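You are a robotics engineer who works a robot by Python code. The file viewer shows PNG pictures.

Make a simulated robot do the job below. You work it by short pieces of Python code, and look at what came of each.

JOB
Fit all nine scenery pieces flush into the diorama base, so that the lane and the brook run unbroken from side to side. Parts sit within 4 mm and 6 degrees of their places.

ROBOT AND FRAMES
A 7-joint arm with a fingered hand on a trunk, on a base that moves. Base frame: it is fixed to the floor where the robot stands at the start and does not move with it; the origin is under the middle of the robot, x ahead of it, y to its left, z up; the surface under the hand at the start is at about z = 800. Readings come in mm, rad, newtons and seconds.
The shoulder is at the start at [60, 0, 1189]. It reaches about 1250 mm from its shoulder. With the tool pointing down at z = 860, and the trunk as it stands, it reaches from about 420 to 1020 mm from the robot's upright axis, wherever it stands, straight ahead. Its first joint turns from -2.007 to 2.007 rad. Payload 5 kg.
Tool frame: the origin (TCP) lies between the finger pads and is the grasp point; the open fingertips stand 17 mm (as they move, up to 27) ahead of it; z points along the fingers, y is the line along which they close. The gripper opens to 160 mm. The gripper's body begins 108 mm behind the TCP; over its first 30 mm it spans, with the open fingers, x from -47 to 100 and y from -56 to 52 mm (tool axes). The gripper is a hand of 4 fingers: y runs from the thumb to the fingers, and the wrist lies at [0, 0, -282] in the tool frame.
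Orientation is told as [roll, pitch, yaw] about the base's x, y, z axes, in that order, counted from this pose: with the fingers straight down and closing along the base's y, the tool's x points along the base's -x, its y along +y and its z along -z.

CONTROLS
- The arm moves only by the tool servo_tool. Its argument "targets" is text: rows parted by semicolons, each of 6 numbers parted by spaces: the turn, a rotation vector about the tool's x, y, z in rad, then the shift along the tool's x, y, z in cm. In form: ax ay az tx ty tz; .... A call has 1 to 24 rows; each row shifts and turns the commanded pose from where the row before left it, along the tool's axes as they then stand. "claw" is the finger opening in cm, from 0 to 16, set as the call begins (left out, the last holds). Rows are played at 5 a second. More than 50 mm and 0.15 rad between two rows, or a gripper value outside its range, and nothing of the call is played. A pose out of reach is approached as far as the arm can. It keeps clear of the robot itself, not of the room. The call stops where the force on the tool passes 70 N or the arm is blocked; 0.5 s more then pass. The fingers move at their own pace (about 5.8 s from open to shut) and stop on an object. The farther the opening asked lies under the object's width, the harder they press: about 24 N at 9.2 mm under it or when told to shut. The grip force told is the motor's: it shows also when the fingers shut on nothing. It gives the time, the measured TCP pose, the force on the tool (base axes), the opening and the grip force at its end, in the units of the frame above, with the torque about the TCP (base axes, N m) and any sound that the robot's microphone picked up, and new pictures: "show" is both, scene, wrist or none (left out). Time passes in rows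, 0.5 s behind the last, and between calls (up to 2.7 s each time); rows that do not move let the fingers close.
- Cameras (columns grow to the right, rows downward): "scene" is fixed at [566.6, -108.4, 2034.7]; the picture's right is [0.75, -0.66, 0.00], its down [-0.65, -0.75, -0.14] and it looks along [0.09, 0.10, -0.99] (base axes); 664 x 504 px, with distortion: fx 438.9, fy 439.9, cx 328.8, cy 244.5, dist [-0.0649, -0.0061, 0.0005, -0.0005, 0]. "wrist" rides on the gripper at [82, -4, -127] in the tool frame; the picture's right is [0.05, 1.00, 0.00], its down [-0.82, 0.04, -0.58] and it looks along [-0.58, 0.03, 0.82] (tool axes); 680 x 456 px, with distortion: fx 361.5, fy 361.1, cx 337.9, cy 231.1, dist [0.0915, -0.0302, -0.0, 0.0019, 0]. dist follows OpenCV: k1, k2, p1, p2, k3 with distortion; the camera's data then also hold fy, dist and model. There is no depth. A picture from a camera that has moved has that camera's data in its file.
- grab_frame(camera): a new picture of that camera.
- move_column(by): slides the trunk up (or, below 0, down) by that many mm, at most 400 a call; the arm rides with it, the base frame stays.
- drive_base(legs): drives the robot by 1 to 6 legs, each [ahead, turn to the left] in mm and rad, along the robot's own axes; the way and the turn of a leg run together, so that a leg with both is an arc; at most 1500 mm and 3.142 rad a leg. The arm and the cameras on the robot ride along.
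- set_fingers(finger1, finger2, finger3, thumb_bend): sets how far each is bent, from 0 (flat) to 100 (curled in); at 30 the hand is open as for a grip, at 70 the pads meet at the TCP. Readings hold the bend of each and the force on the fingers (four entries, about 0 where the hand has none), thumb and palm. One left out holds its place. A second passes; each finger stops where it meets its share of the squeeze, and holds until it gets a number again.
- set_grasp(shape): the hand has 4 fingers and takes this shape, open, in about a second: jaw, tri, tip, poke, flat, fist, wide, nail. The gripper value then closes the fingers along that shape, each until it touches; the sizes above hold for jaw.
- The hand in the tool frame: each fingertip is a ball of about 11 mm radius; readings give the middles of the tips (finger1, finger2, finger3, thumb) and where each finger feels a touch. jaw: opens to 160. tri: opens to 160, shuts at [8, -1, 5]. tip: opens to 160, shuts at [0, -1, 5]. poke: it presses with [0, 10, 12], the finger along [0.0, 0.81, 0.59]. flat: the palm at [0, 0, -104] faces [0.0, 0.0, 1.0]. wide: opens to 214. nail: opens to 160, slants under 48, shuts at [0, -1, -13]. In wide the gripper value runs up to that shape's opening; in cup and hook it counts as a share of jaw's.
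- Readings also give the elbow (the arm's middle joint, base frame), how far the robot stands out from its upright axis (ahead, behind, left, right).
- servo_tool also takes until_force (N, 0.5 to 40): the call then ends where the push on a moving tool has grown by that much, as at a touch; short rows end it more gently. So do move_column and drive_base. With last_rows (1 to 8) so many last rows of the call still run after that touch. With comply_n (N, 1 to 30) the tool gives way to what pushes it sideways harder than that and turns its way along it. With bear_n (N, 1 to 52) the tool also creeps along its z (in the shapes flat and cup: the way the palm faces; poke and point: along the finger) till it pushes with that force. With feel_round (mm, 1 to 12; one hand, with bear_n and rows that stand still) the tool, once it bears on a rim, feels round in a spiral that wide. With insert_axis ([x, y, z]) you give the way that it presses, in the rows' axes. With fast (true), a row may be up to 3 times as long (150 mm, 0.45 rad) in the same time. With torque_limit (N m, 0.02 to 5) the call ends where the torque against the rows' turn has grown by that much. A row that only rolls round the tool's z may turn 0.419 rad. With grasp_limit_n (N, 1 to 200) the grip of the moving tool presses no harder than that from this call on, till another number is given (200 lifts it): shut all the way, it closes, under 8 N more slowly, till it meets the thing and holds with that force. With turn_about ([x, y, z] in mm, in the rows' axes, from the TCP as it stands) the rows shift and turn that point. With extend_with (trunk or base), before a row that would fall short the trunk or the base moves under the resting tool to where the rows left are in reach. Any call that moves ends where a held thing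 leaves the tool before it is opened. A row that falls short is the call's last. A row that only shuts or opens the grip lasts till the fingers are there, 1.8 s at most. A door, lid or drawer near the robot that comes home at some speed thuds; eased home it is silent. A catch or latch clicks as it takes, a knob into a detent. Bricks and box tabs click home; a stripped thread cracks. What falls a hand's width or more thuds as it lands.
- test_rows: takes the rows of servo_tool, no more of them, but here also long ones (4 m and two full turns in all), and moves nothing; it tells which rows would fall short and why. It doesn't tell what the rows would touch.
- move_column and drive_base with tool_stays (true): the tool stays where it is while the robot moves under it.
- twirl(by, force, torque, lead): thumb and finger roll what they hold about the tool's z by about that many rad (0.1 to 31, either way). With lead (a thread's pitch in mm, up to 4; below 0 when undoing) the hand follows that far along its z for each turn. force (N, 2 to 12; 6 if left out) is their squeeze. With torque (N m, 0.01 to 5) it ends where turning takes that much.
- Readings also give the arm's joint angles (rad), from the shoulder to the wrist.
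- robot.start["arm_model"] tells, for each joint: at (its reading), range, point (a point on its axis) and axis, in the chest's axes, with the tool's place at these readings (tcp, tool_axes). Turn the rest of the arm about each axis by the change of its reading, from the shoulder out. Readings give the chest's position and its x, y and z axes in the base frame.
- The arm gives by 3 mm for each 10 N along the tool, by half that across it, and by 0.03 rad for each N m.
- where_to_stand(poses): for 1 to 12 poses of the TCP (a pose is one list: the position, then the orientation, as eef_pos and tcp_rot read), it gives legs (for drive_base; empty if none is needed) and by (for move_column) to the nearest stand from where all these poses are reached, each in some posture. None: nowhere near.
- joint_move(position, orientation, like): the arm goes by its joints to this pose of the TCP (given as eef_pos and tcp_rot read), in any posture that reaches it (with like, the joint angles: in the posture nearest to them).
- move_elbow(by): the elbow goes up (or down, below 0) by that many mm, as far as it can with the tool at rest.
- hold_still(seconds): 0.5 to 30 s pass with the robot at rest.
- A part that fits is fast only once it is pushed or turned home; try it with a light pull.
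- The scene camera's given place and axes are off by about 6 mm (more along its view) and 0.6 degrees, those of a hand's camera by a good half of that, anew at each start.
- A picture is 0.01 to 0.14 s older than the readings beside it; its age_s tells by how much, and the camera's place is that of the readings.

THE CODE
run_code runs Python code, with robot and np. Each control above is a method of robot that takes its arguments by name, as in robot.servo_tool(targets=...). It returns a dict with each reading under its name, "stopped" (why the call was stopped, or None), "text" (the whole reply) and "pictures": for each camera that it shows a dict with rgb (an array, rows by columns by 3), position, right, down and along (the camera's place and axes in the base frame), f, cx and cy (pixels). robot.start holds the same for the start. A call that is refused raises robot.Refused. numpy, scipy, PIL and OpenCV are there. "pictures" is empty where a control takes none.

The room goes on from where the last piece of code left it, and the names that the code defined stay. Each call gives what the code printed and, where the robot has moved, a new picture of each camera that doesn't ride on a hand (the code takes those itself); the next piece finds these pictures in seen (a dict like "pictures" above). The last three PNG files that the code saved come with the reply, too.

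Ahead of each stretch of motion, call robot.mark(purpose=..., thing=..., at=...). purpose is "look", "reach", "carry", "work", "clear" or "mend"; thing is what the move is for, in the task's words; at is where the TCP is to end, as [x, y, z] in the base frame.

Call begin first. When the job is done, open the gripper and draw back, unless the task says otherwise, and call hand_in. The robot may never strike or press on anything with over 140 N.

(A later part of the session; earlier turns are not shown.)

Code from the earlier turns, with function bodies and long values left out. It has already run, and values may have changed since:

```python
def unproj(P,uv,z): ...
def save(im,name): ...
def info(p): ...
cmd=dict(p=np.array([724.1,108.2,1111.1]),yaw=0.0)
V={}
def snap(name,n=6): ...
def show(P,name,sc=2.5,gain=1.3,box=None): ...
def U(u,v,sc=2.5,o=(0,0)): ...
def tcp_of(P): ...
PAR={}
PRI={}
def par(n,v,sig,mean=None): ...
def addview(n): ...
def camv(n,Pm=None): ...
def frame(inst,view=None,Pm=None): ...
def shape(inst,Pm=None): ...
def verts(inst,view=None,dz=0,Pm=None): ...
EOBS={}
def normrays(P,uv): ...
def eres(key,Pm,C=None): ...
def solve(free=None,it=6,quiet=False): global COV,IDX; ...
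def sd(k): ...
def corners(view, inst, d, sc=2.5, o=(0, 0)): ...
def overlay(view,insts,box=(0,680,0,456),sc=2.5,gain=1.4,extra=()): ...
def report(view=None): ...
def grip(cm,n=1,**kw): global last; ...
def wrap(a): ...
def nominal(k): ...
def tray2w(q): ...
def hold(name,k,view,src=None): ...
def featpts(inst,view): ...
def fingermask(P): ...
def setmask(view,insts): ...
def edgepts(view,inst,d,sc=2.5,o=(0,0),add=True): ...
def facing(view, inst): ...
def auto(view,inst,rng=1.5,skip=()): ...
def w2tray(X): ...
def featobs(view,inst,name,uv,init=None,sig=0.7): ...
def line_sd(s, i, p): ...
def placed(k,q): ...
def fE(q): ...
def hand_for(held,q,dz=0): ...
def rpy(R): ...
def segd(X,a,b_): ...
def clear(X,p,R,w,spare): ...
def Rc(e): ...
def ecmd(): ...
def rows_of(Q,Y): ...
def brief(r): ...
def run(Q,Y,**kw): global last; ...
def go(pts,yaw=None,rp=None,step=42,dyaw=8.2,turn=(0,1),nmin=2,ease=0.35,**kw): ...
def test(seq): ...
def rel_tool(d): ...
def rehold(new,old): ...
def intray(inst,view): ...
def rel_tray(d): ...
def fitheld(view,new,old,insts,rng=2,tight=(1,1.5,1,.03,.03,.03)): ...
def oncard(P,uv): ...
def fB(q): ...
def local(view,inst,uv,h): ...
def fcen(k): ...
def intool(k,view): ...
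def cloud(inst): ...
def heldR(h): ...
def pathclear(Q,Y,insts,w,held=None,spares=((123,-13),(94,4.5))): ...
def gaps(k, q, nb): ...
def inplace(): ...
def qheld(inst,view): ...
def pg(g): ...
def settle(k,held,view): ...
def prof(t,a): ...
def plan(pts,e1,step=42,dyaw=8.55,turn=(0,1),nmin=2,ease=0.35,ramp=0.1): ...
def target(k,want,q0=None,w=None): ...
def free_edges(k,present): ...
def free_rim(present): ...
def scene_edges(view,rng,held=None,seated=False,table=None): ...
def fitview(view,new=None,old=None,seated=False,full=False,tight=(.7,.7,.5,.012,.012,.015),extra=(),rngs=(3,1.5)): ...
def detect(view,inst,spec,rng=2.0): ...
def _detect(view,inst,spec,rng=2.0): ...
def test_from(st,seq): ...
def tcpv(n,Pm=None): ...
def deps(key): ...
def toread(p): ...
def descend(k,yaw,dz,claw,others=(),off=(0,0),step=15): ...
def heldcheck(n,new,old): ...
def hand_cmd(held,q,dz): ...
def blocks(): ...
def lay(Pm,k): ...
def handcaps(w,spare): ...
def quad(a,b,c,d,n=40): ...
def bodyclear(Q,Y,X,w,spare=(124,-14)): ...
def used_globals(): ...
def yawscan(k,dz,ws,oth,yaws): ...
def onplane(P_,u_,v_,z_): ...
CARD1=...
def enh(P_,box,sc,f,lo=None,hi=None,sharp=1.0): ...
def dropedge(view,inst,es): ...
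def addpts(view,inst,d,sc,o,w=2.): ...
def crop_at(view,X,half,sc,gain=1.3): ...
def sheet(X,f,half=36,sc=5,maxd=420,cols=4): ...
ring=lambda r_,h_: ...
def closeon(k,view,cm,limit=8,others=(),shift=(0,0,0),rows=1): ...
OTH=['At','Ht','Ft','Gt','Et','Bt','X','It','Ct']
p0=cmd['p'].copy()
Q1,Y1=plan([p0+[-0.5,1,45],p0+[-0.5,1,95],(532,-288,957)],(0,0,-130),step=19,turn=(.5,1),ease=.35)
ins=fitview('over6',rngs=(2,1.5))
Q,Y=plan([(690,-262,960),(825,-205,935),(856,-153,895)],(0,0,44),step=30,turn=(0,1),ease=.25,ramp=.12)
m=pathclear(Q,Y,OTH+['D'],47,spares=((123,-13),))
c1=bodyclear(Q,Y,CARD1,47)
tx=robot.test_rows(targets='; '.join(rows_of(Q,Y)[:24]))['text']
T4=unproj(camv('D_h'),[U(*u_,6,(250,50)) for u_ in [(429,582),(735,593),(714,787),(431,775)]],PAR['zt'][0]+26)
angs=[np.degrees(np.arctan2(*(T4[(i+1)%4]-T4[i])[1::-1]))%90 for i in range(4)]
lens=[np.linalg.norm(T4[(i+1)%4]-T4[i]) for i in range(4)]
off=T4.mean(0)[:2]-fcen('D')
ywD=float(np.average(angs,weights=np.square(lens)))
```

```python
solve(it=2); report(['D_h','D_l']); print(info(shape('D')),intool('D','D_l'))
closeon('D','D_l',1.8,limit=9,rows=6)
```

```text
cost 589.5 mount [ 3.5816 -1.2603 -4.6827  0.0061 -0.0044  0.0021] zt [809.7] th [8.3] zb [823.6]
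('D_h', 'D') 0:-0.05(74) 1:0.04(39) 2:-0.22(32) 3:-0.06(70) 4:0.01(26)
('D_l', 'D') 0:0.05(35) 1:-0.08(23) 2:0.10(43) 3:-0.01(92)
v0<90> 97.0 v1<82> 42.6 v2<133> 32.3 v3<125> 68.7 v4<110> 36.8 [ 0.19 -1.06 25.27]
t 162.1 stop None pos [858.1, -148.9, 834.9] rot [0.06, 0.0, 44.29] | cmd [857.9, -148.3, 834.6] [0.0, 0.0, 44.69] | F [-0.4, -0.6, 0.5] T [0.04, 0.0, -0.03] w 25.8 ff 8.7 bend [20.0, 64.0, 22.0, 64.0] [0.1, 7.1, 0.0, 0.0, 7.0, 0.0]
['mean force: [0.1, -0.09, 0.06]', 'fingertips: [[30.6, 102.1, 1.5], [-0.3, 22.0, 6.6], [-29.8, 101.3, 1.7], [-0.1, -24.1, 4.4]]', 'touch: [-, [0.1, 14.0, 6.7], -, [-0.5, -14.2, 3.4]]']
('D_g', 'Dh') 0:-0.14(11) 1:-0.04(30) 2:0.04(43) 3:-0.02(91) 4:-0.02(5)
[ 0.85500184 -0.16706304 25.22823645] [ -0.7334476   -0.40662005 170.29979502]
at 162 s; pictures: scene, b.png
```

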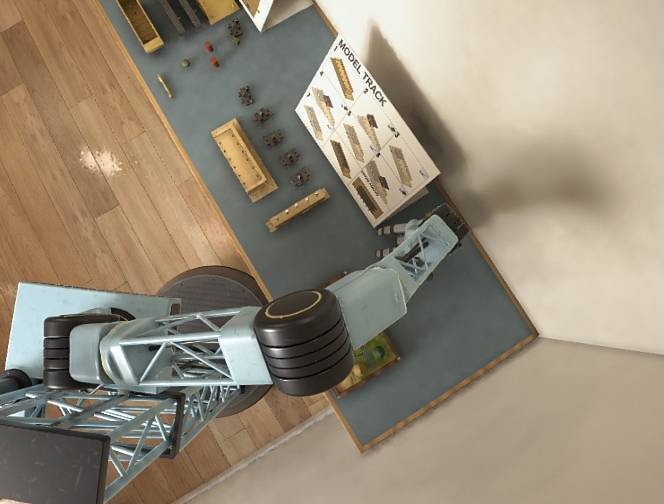

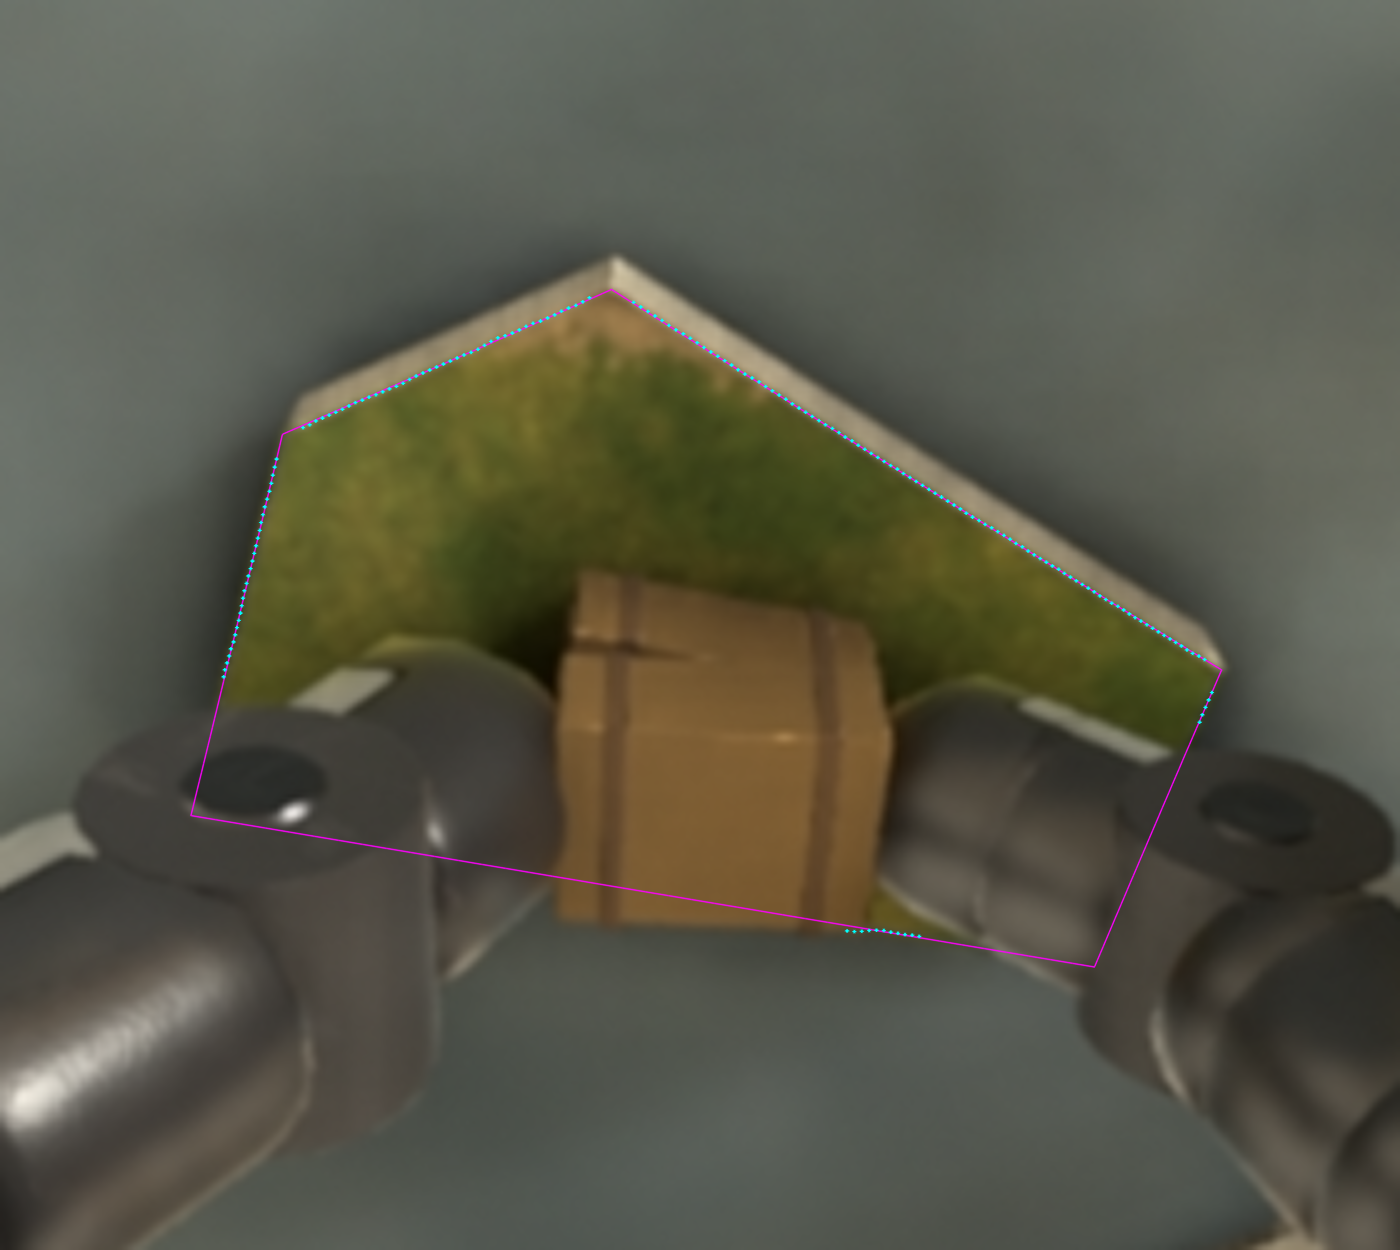

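```python
qD=target('D',dict(front=1,right=1.3,G=1.3,I=1.3,C=1.3)); pD,eD=hand_cmd('Dh',qD,0); eD[2]=(eD[2]+360)%360-360; print(pD,eD)
robot.mark(purpose='carry',thing='scenery piece with the crates',at=[float(round(v_)) for v_ in pD])
p0=cmd['p'].copy()
Q1,Y1=plan([p0+[0,0,35],(848,-168,905),(805,-195,932)],(0,0,-10),step=24,turn=(.25,1),ease=.35)
c1=bodyclear(Q1,Y1,CARD1,26,(102,1)); print(len(Q1)-1,c1)
if c1[0]>20:
    r=run(Q1,Y1); snap('D2_g',8); fitheld('D2_g','Dh1','Dh',[],tight=(2,2,2,.05,.05,.05))
    for g_ in (2.5,1.5,1.2): auto('D2_g','Dh1',g_); solve(['p:Dh1'],quiet=True)
    report(['D2_g']); print(PAR['p:Dh1'][:3],np.degrees(PAR['p:Dh1'][3:])); save(overlay('D2_g',['Dh1'],(200,480,50,300),5,1.3),'b.png')
```

```text
D target [-152.8  -210.88] -0.69 {'front': [1.26, 1.19], 'G': [0.66, 0.97], 'I': [1.57, 1.42], 'C': [1.5, 1.39], 'right': [0.89, 0.87]}
[ 469.39038131 -262.43947006  848.70746035] [   0.73345991    0.40660895 -180.16689083]
10 (15.5, 'f3', 0.0)
at 162 s; pictures: none, as the robot has not moved
```

```python
print([bodyclear(Q1[i:i+2],Y1[i:i+2],CARD1,26,(102,1))[0] for i in range(len(Q1)-1)])
r=run(Q1,Y1); snap('D2_g',8); fitheld('D2_g','Dh1','Dh',[],tight=(2,2,2,.05,.05,.05))
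for g_ in (2.5,1.5,1.2): auto('D2_g','Dh1',g_); solve(['p:Dh1'],quiet=True)
report(['D2_g']); print(PAR['p:Dh1'][:3],np.degrees(PAR['p:Dh1'][3:])); save(overlay('D2_g',['Dh1'],(200,480,50,300),5,1.3),'b.png')
```

```text
[15.5, 16.1, 18.8, 20.6, 20.6, 23.1, 30.5, 39.2, 45.6, 49.7]
t 164.7 stop None pos [804.1, -196.0, 933.2] rot [-0.11, 0.06, -10.03] | cmd [805.0, -195.0, 932.0] [0.0, 0.0, -10.0] | F [-0.2, -0.3, -1.5] T [0.01, 0.01, -0.01] w 25.8 ff 9.7 bend [27.0, 64.0, 27.0, 64.0] [0.0, 7.0, 0.1, 0.1, 7.1, 0.1]
('D2_g', 'Dh1') 0:-0.09(8) 1:0.02(31) 2:-0.02(43) 3:0.02(91) 4:0.00(6)
[ 0.46241157 -0.1621686  26.32195082] [ -0.30278924  -0.99572472 170.44815194]
at 165 s; pictures: scene, b.png
```

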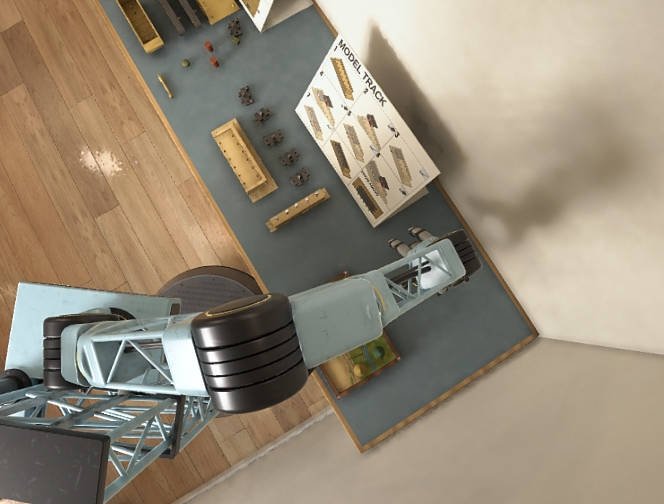

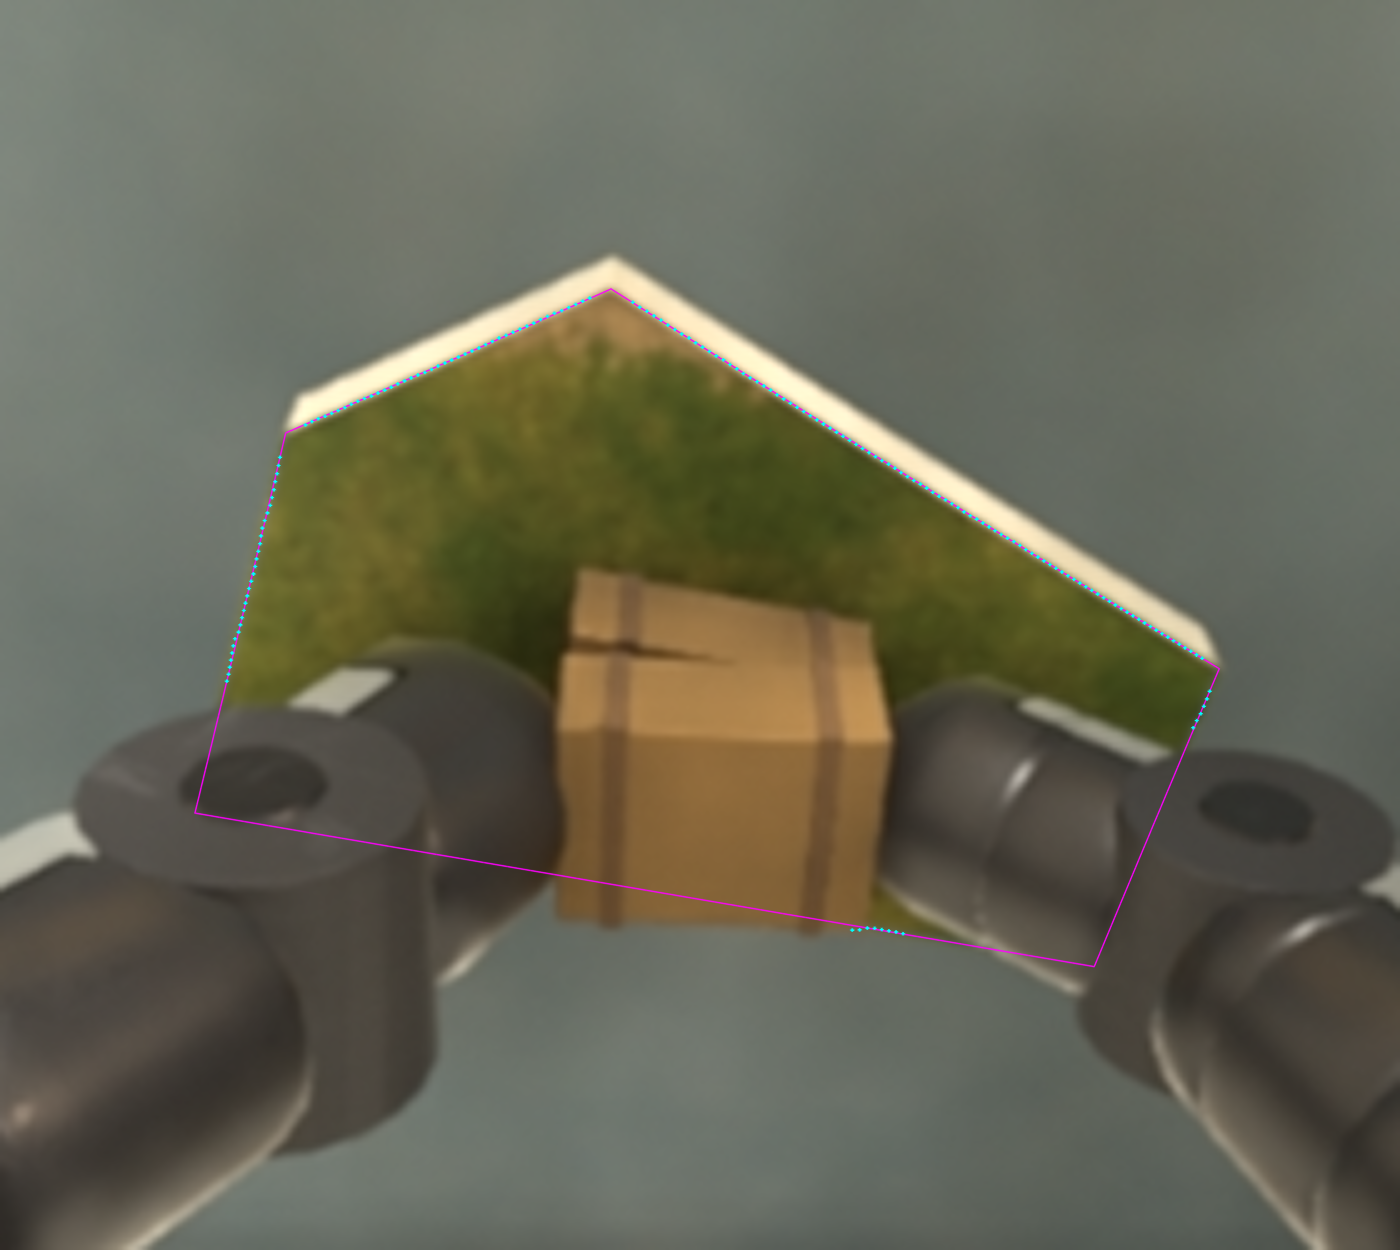

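```python
EOBS.pop(('D2_g','Dh1'))
for v_ in ('D_g',):
    o_=EOBS[(v_,'Dh')]; m_=~((o_['e']==0)&(o_['uv'][:,0]<375)); EOBS[(v_,'Dh')]={k_:x_[m_] for k_,x_ in o_.items()}
PRI['p:Dh'][1][3:5]=.004; solve(['p:Dh','p:Dh1'],quiet=True); print(PAR['p:Dh'][:3],np.degrees(PAR['p:Dh'][3:]),np.degrees(PRI['p:Dh'][0][3:]))
pD,eD=hand_cmd('Dh',qD,0); eD[2]=(eD[2]+360)%360-360; print(pD,eD)
Q,Y=plan([(690,-222,958),(500,-258,960),(pD[0]+1,pD[1]-0.5,918)],eD,step=30,turn=(0,1),ease=.25,ramp=.12)
m=pathclear(Q,Y,OTH,26,'Dh',spares=((94,4.5),)); c1=bodyclear(Q,Y,CARD1,26,(96,3)); tx=robot.test_rows(targets='; '.join(rows_of(Q,Y)[:24]))['text']; print(c1,tx)
if m>15 and c1[0]>25 and len(Q)<=25 and tx.startswith('every'):
    r=run(Q,Y); snap('D_o',8); ins=fitview('D_o','Dh2','Dh',tight=(.3,.3,.2,.004,.004,.006),rngs=(2.5,1.5)); save(overlay('D_o',ins,sc=2,gain=1.2),'a.png')
```

```text
[ 0.83814469 -0.21134716 25.44690665] [ -0.15724768  -0.03057956 170.44917072] [  0.           0.         170.24941667]
[ 469.57143807 -262.73514309  848.93279521] [   0.15724769    0.03057953 -180.31882717]
rows 23 {'At': (35.1, 'tile', 17.2), 'Ht': (32.9, 'tile', 8.1), 'Ft': (63.8, 'tile', 18.1), 'Gt': (31.2, 'tile', 20.7), 'Et': (96.2, 'tile', 13.6), 'Bt': (94.1, 'tile', 16.8), 'X': (61.2, 'tile', 10.4), 'It': (32.2, 'tile', 23.0), 'Ct': (23.3, 'tile', 21.1)}
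(57.7, 'f3', 0.0) every row is in reach
fingertips at the last pose, as now bent (base frame): [[499.0, -357.0, 916.0], [470.0, -284.0, 914.0], [439.0, -356.0, 915.0], [470.0, -238.0, 916.0]]
t 169.8 stop None pos [469.8, -262.1, 920.6] rot [0.29, -0.11, 179.45] | cmd [470.6, -263.2, 918.0] [0.16, 0.03, -180.32] | F [-0.2, 0.3, 0.1] T [0.01, -0.03, 0.0] w 25.8 ff 9.3 bend [27.0, 64.0, 27.0, 64.0] [0.0, 7.0, 0.0, 0.0, 7.0, 0.0]
('D_o', 'It') 2:0.04(31)
('D_o', 'Ct') 1:-0.04(67)
('D_o', 'out') 1:-0.04(141) 2:0.52(152)
('D_o', 'in') 1:-0.13(19)
('D_o', 'Dh2') 1:0.07(27) 2:0.06(43) 3:-0.06(92) 4:0.24(6)
(array([-152.52497607, -209.62671531,   70.97644135]), array([ 0.01078919,  0.1665597 , -0.78384647])) {'front': [1.45, 1.55], 'G': [-0.67, -0.29], 'I': [0.58, 0.49], 'C': [1.63, 1.63], 'right': [2.12, 2.17]}
tcp-cmd in tray axes [-0.57  1.83  2.18] [  0.11  -0.15 359.87]
at 170 s; pictures: scene, a.png
```

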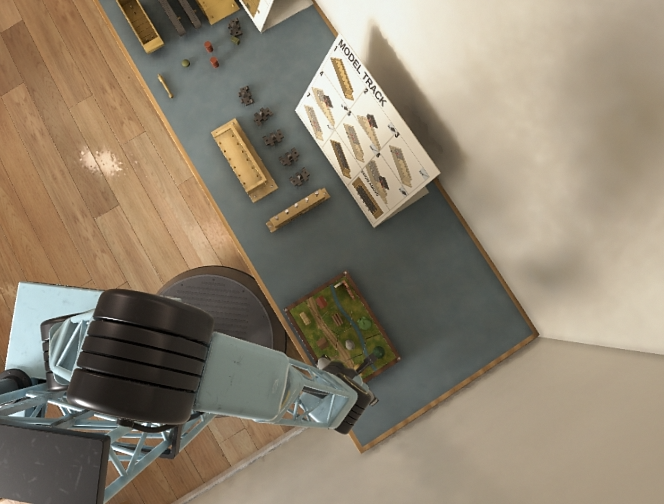

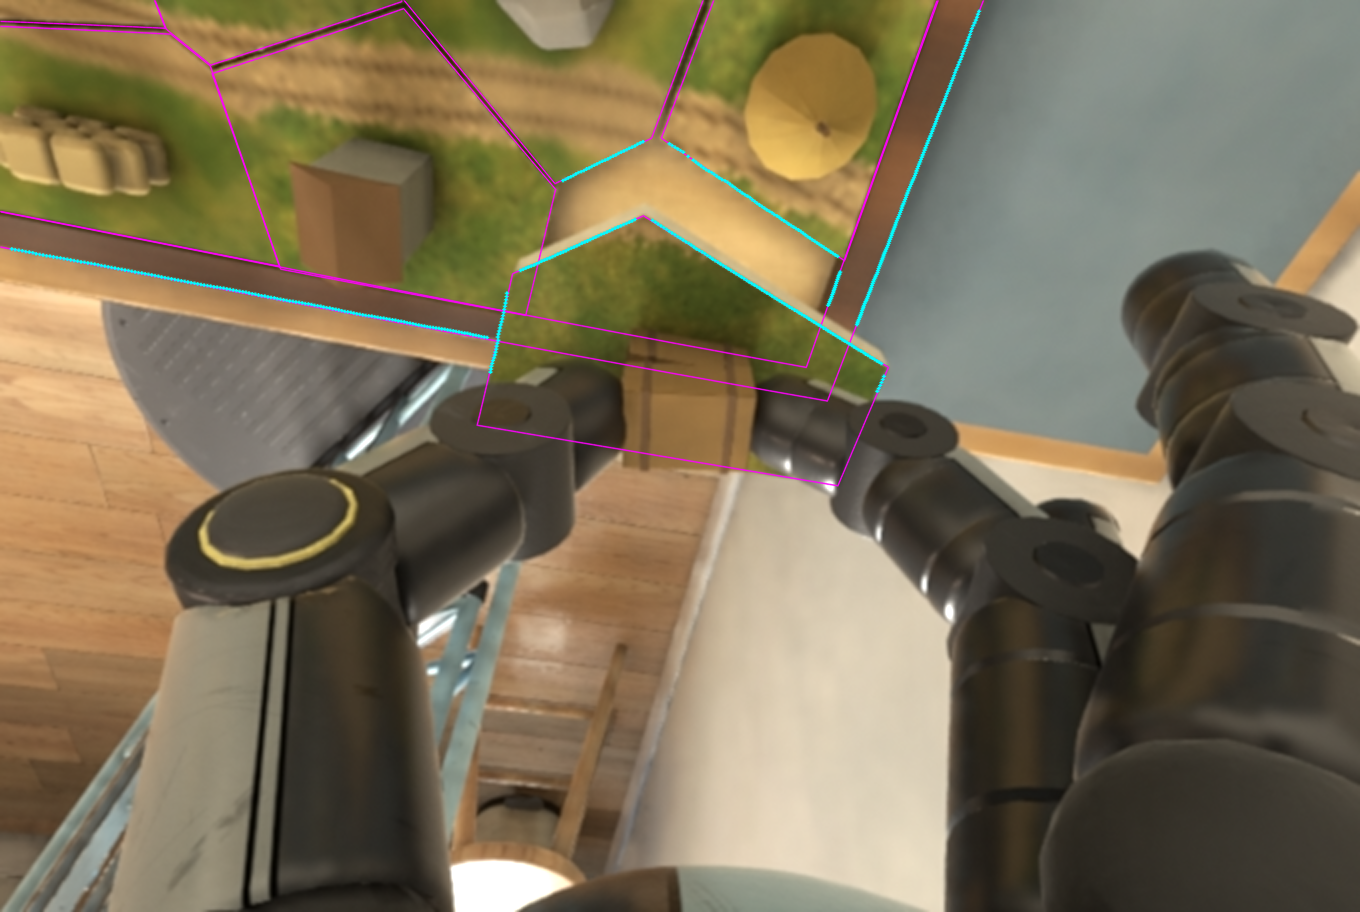

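```python
r=go([rel_tray([-0.1,-0.7,-25]),rel_tray([-0.1,-0.9,-45]),rel_tray([-0.1,-0.9,-58])],step=13,ease=0.45)
snap('D_p',12); ins=fitview('D_p','Dh3','Dh',tight=(.3,.3,.2,.004,.004,.006),rngs=(2,1.5)); save(overlay('D_p',ins,(180,520,30,290),4,1.3),'a.png'); show(V['D_p'],'b.png',4,1.3,(180,520,30,290)); print(PAR['dim'],{k:PAR[k] for k in PAR if k.startswith('z')})
```

```text
t 171.7 stop None pos [470.2, -262.0, 860.6] rot [0.29, -0.11, 179.56] | cmd [470.3, -264.1, 860.0] [0.16, 0.03, -180.32] | F [-0.2, -0.6, -0.9] T [0.03, 0.02, -0.01] w 25.8 ff 9.0 bend [27.0, 64.0, 27.0, 64.0] [0.0, 7.0, 0.0, 0.1, 7.0, 0.0]
('D_p', 'out') 1:0.08(178) 2:0.37(161)
('D_p', 'Dh3') 0:-0.38(10) 1:0.12(35) 2:-0.18(35) 3:0.04(70) 4:0.07(7)
(array([-151.46940007, -210.52251396,   12.46603757]), array([-0.35024476,  0.26860793, -1.16216435])) {'front': [2.19, 2.93], 'G': [-0.14, 0.52], 'I': [0.06, 0.18], 'C': [0.15, 0.61], 'right': [1.16, 1.45]}
tcp-cmd in tray axes [0.42 1.75 1.57] [  0.19  -0.16 359.98]
[260.08765074 179.93500715  11.68486618] {'zt': array([809.73521418]), 'zb': array([823.60428148]), 'zr': array([823.17069581])}
at 172 s; pictures: scene, a.png, b.png
```

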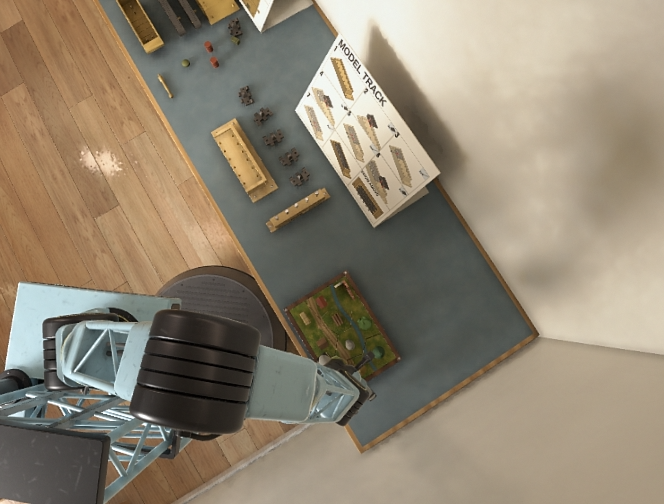

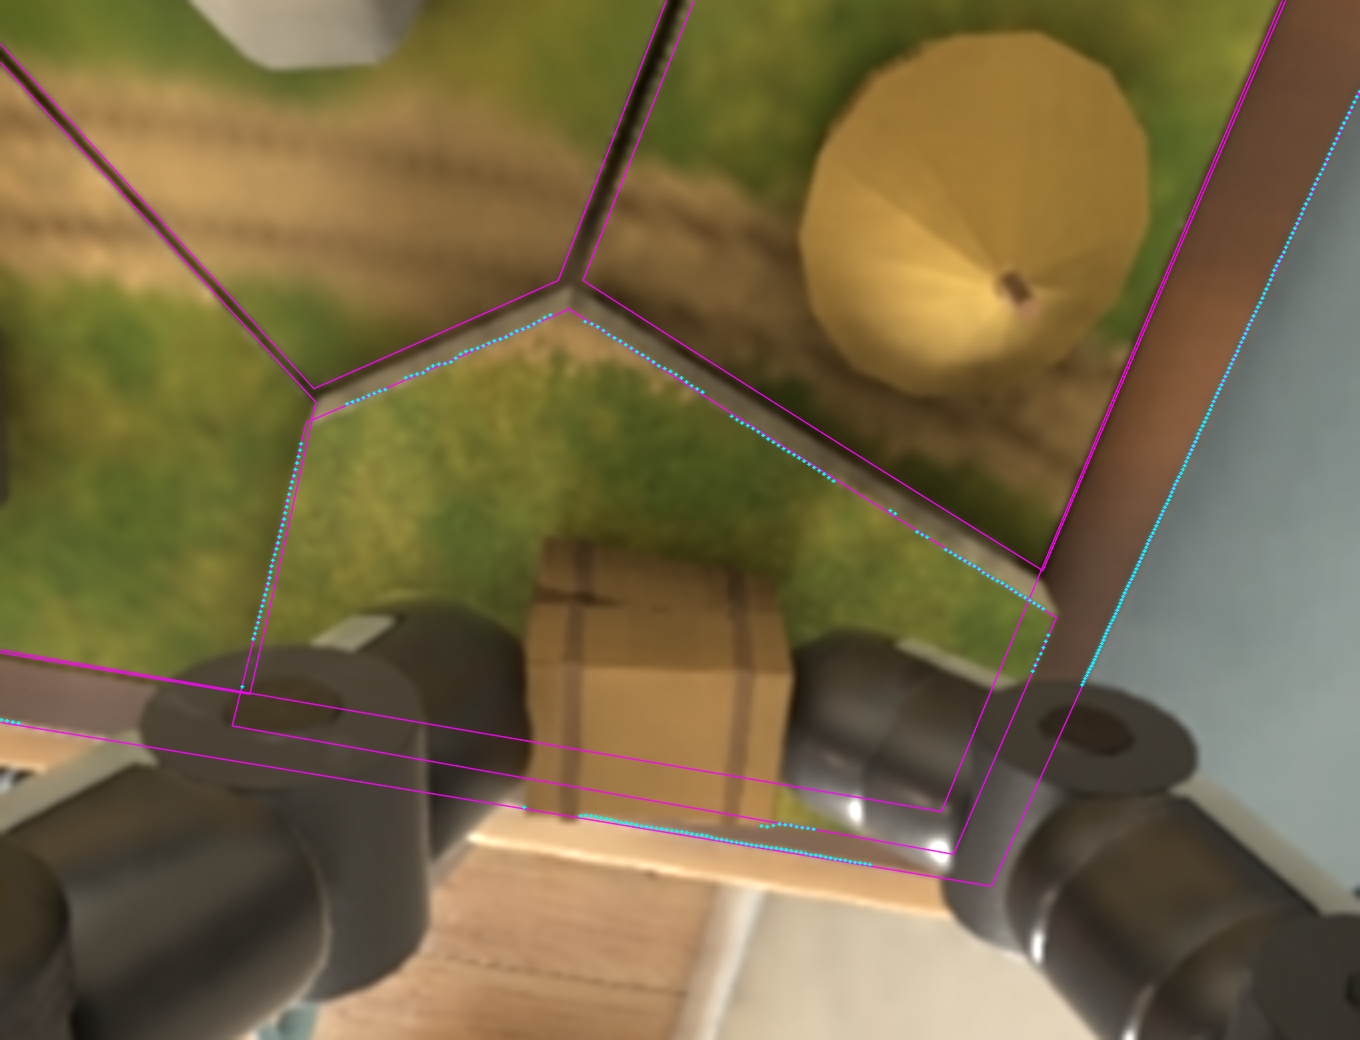

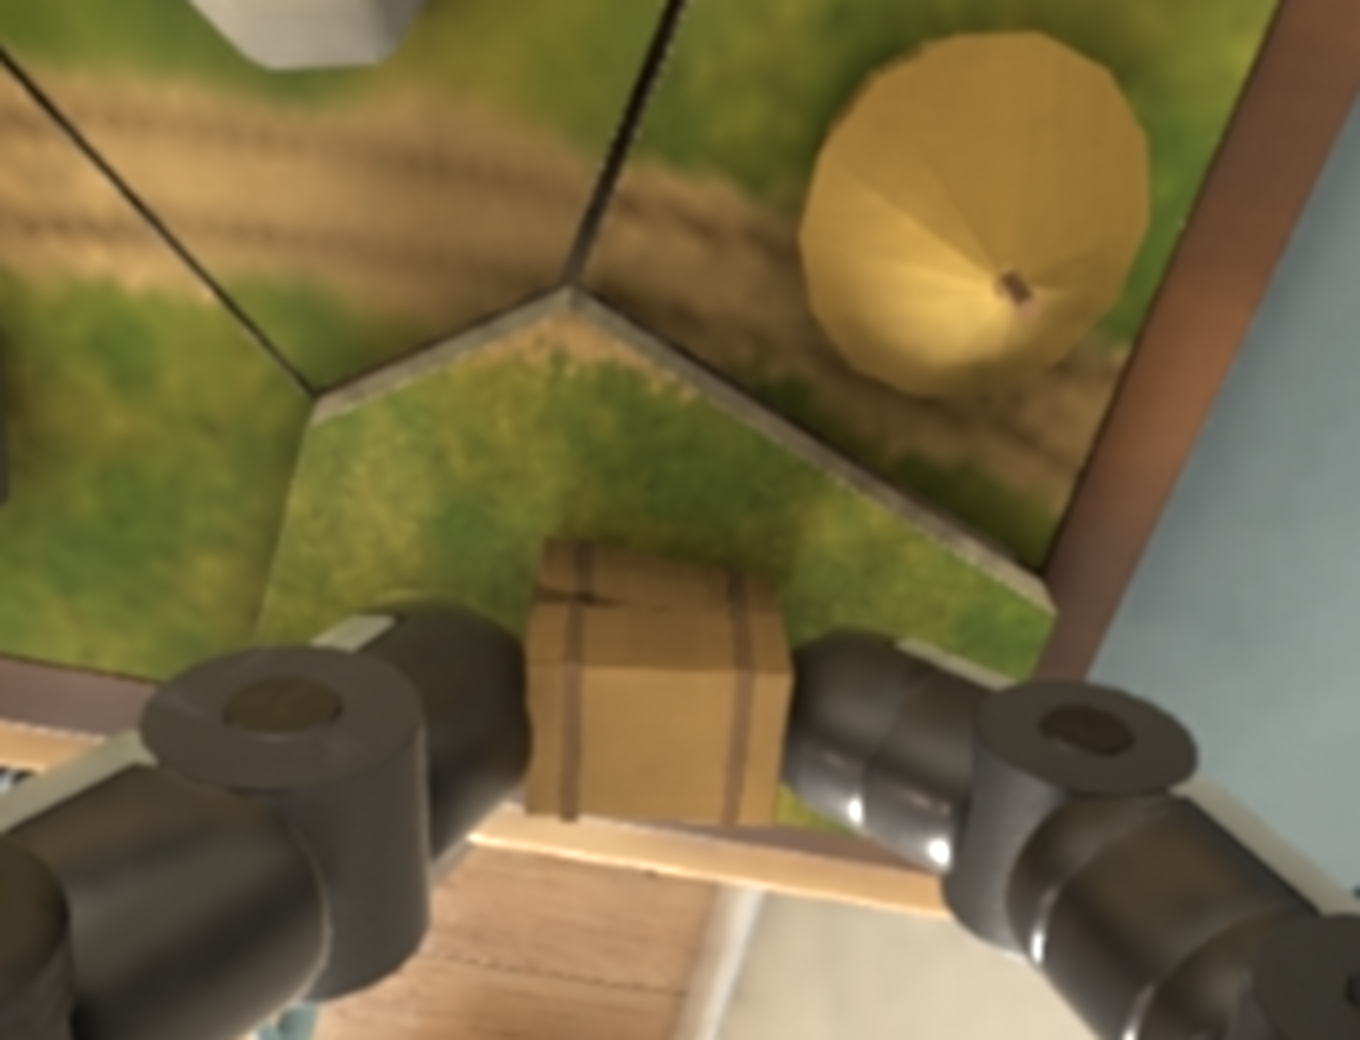

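```python
r=go([rel_tray([-1.6,-0.55,-2.6])],cmd['yaw']+0.25,step=2,ease=0.2)
snap('D_p2',12); ins=fitview('D_p2','Dh4','Dh',tight=(.3,.3,.2,.004,.004,.006),rngs=(2,1.5)); save(overlay('D_p2',ins,(180,520,30,290),4,1.3),'a.png'); show(V['D_p2'],'b.png',4,1.3,(180,520,30,290))
```

```text
t 172.4 stop None pos [467.8, -263.5, 858.3] rot [0.29, -0.11, 179.56] | cmd [468.7, -264.4, 857.4] [0.16, 0.03, -180.07] | F [-0.3, -1.1, -1.3] T [-0.02, -0.01, -0.01] w 25.8 ff 9.7 bend [27.0, 64.0, 27.0, 64.0] [0.1, 7.0, 0.0, 0.1, 7.0, 0.1]
('D_p2', 'It') 2:-0.05(41)
('D_p2', 'Ct') 1:0.00(85)
('D_p2', 'out') 1:0.03(180) 2:0.79(148)
('D_p2', 'Dh4') 0:-0.44(10) 1:0.27(35) 2:-0.21(39) 3:0.07(60) 4:0.21(7)
(array([-153.72857157, -211.31492566,   10.07190054]), array([-0.29380552,  0.29815638, -1.26767114])) {'front': [-0.16, 0.76], 'G': [0.89, 1.64], 'I': [2.32, 2.5], 'C': [1.94, 2.53], 'right': [0.34, 0.7]}
tcp-cmd in tray axes [-0.2   1.62  1.9 ] [  0.14  -0.15 359.67]
at 172 s; pictures: scene, a.png, b.png
```

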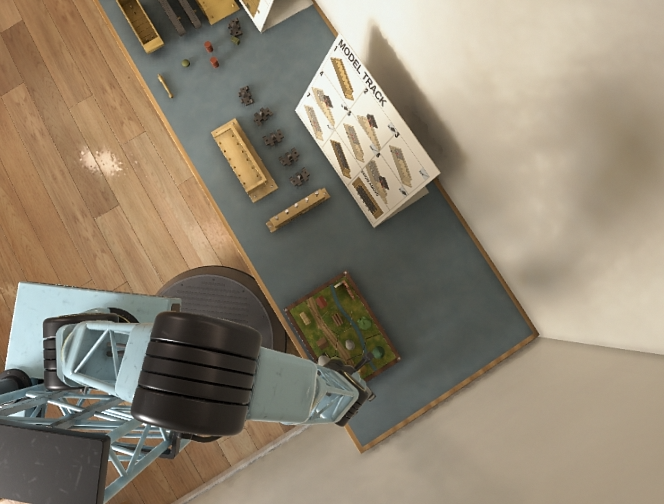

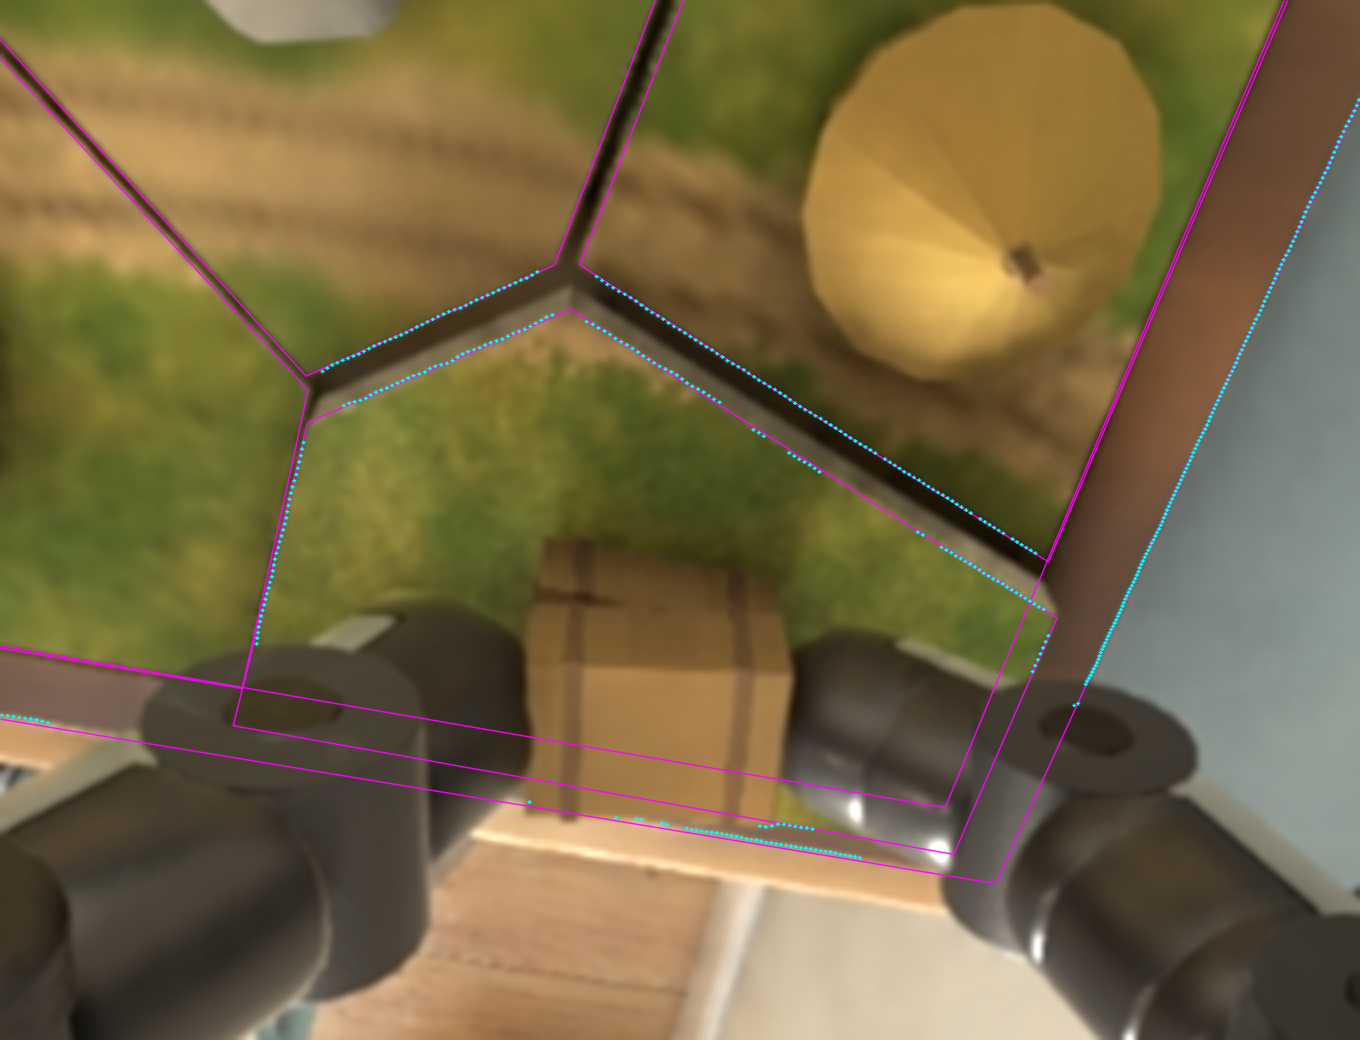

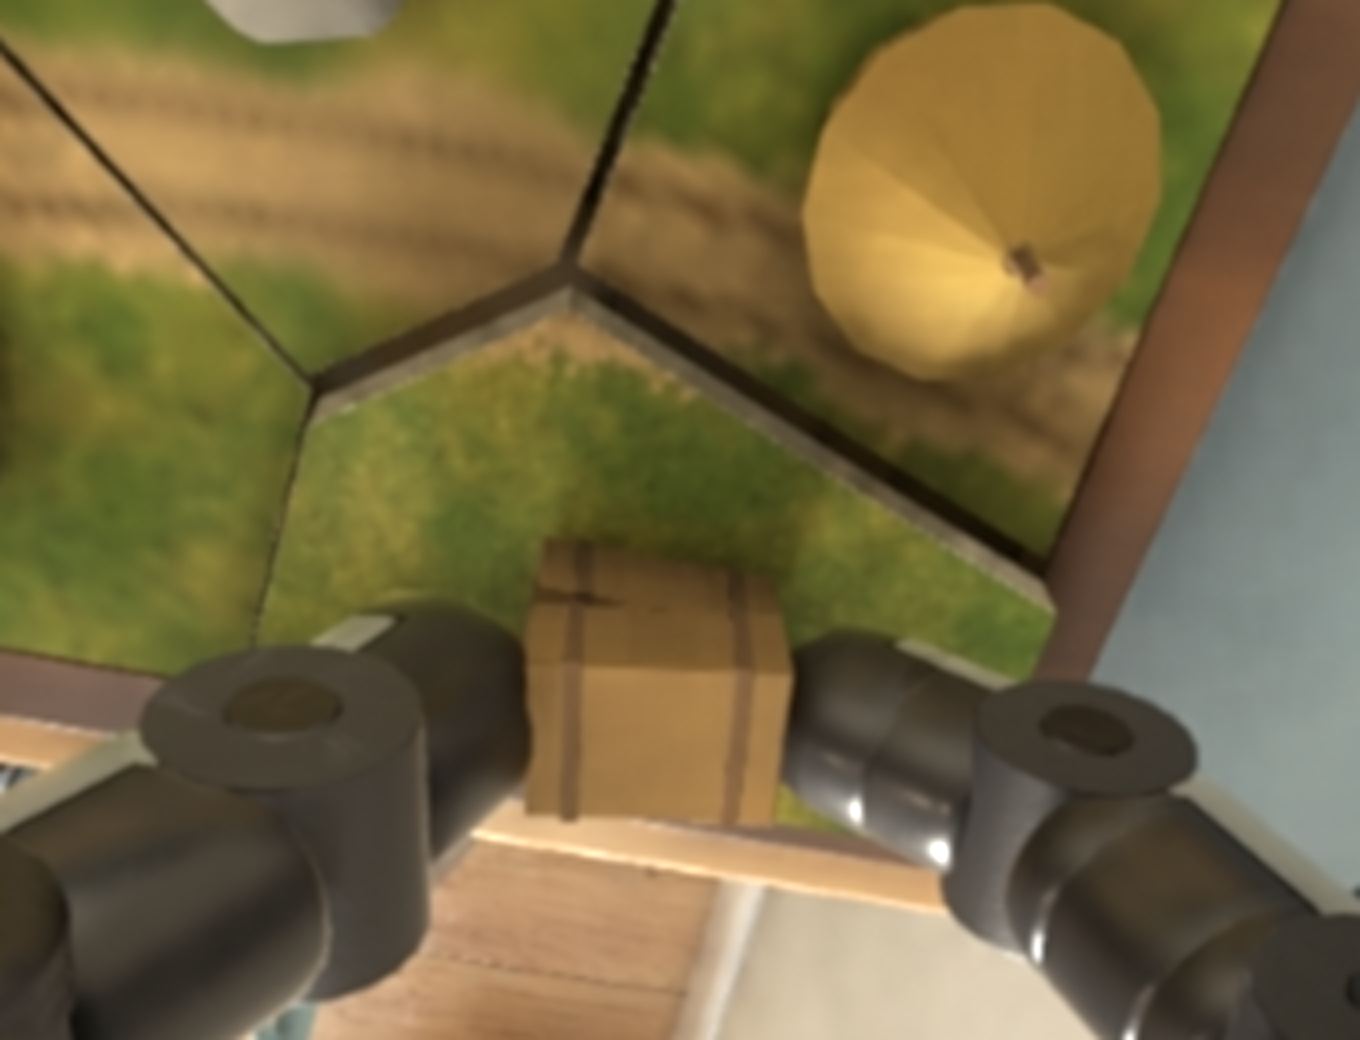

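```python
P_=[rel_tray(d_) for d_ in ([0.45,0.25,-0.6],[0.4,0.25,-2.2],[0.35,0.25,-4.2],[0.35,0.25,-6.5],[0.35,0.25,-8.6],[0.35,0.25,-9.9])]
e_=ecmd()+[0,0,0.25]
r=run(np.array([cmd['p']]+P_),np.array([ecmd()]+[e_]*6),until_force=4)
snap('D_s',12); ins=fitview('D_s','Dh5','Dh',seated=True,rngs=(2,1.5)); save(overlay('D_s',ins,(180,520,30,290),4,1.3),'a.png'); show(V['D_s'],'b.png',4,1.3,(180,520,30,290))
```

```text
t 173.9 stop None pos [466.5, -263.5, 848.1] rot [0.34, -0.11, -179.91] | cmd [469.0, -264.2, 847.5] [0.16, 0.03, -179.82] | F [-0.1, -0.9, -0.7] T [-0.02, -0.02, -0.03] w 25.8 ff 9.5 bend [27.0, 64.0, 27.0, 64.0] [0.0, 7.1, 0.0, 0.1, 7.2, 0.0]
('D_s', 'out') 1:0.01(172) 2:-0.11(154)
(array([-154.77227187, -212.08941945,   -0.66673291]), array([-0.19414862,  0.13686258, -0.25998688])) {'front': [-0.35, -1.14], 'G': [2.37, 2.36], 'I': [4.07, 3.68], 'C': [3.13, 2.5], 'right': [-0.24, -0.53]}
tcp-cmd in tray axes [-1.49  0.62  0.89] [ 0.17 -0.17 -0.01]
at 174 s; pictures: scene, a.png, b.png
```

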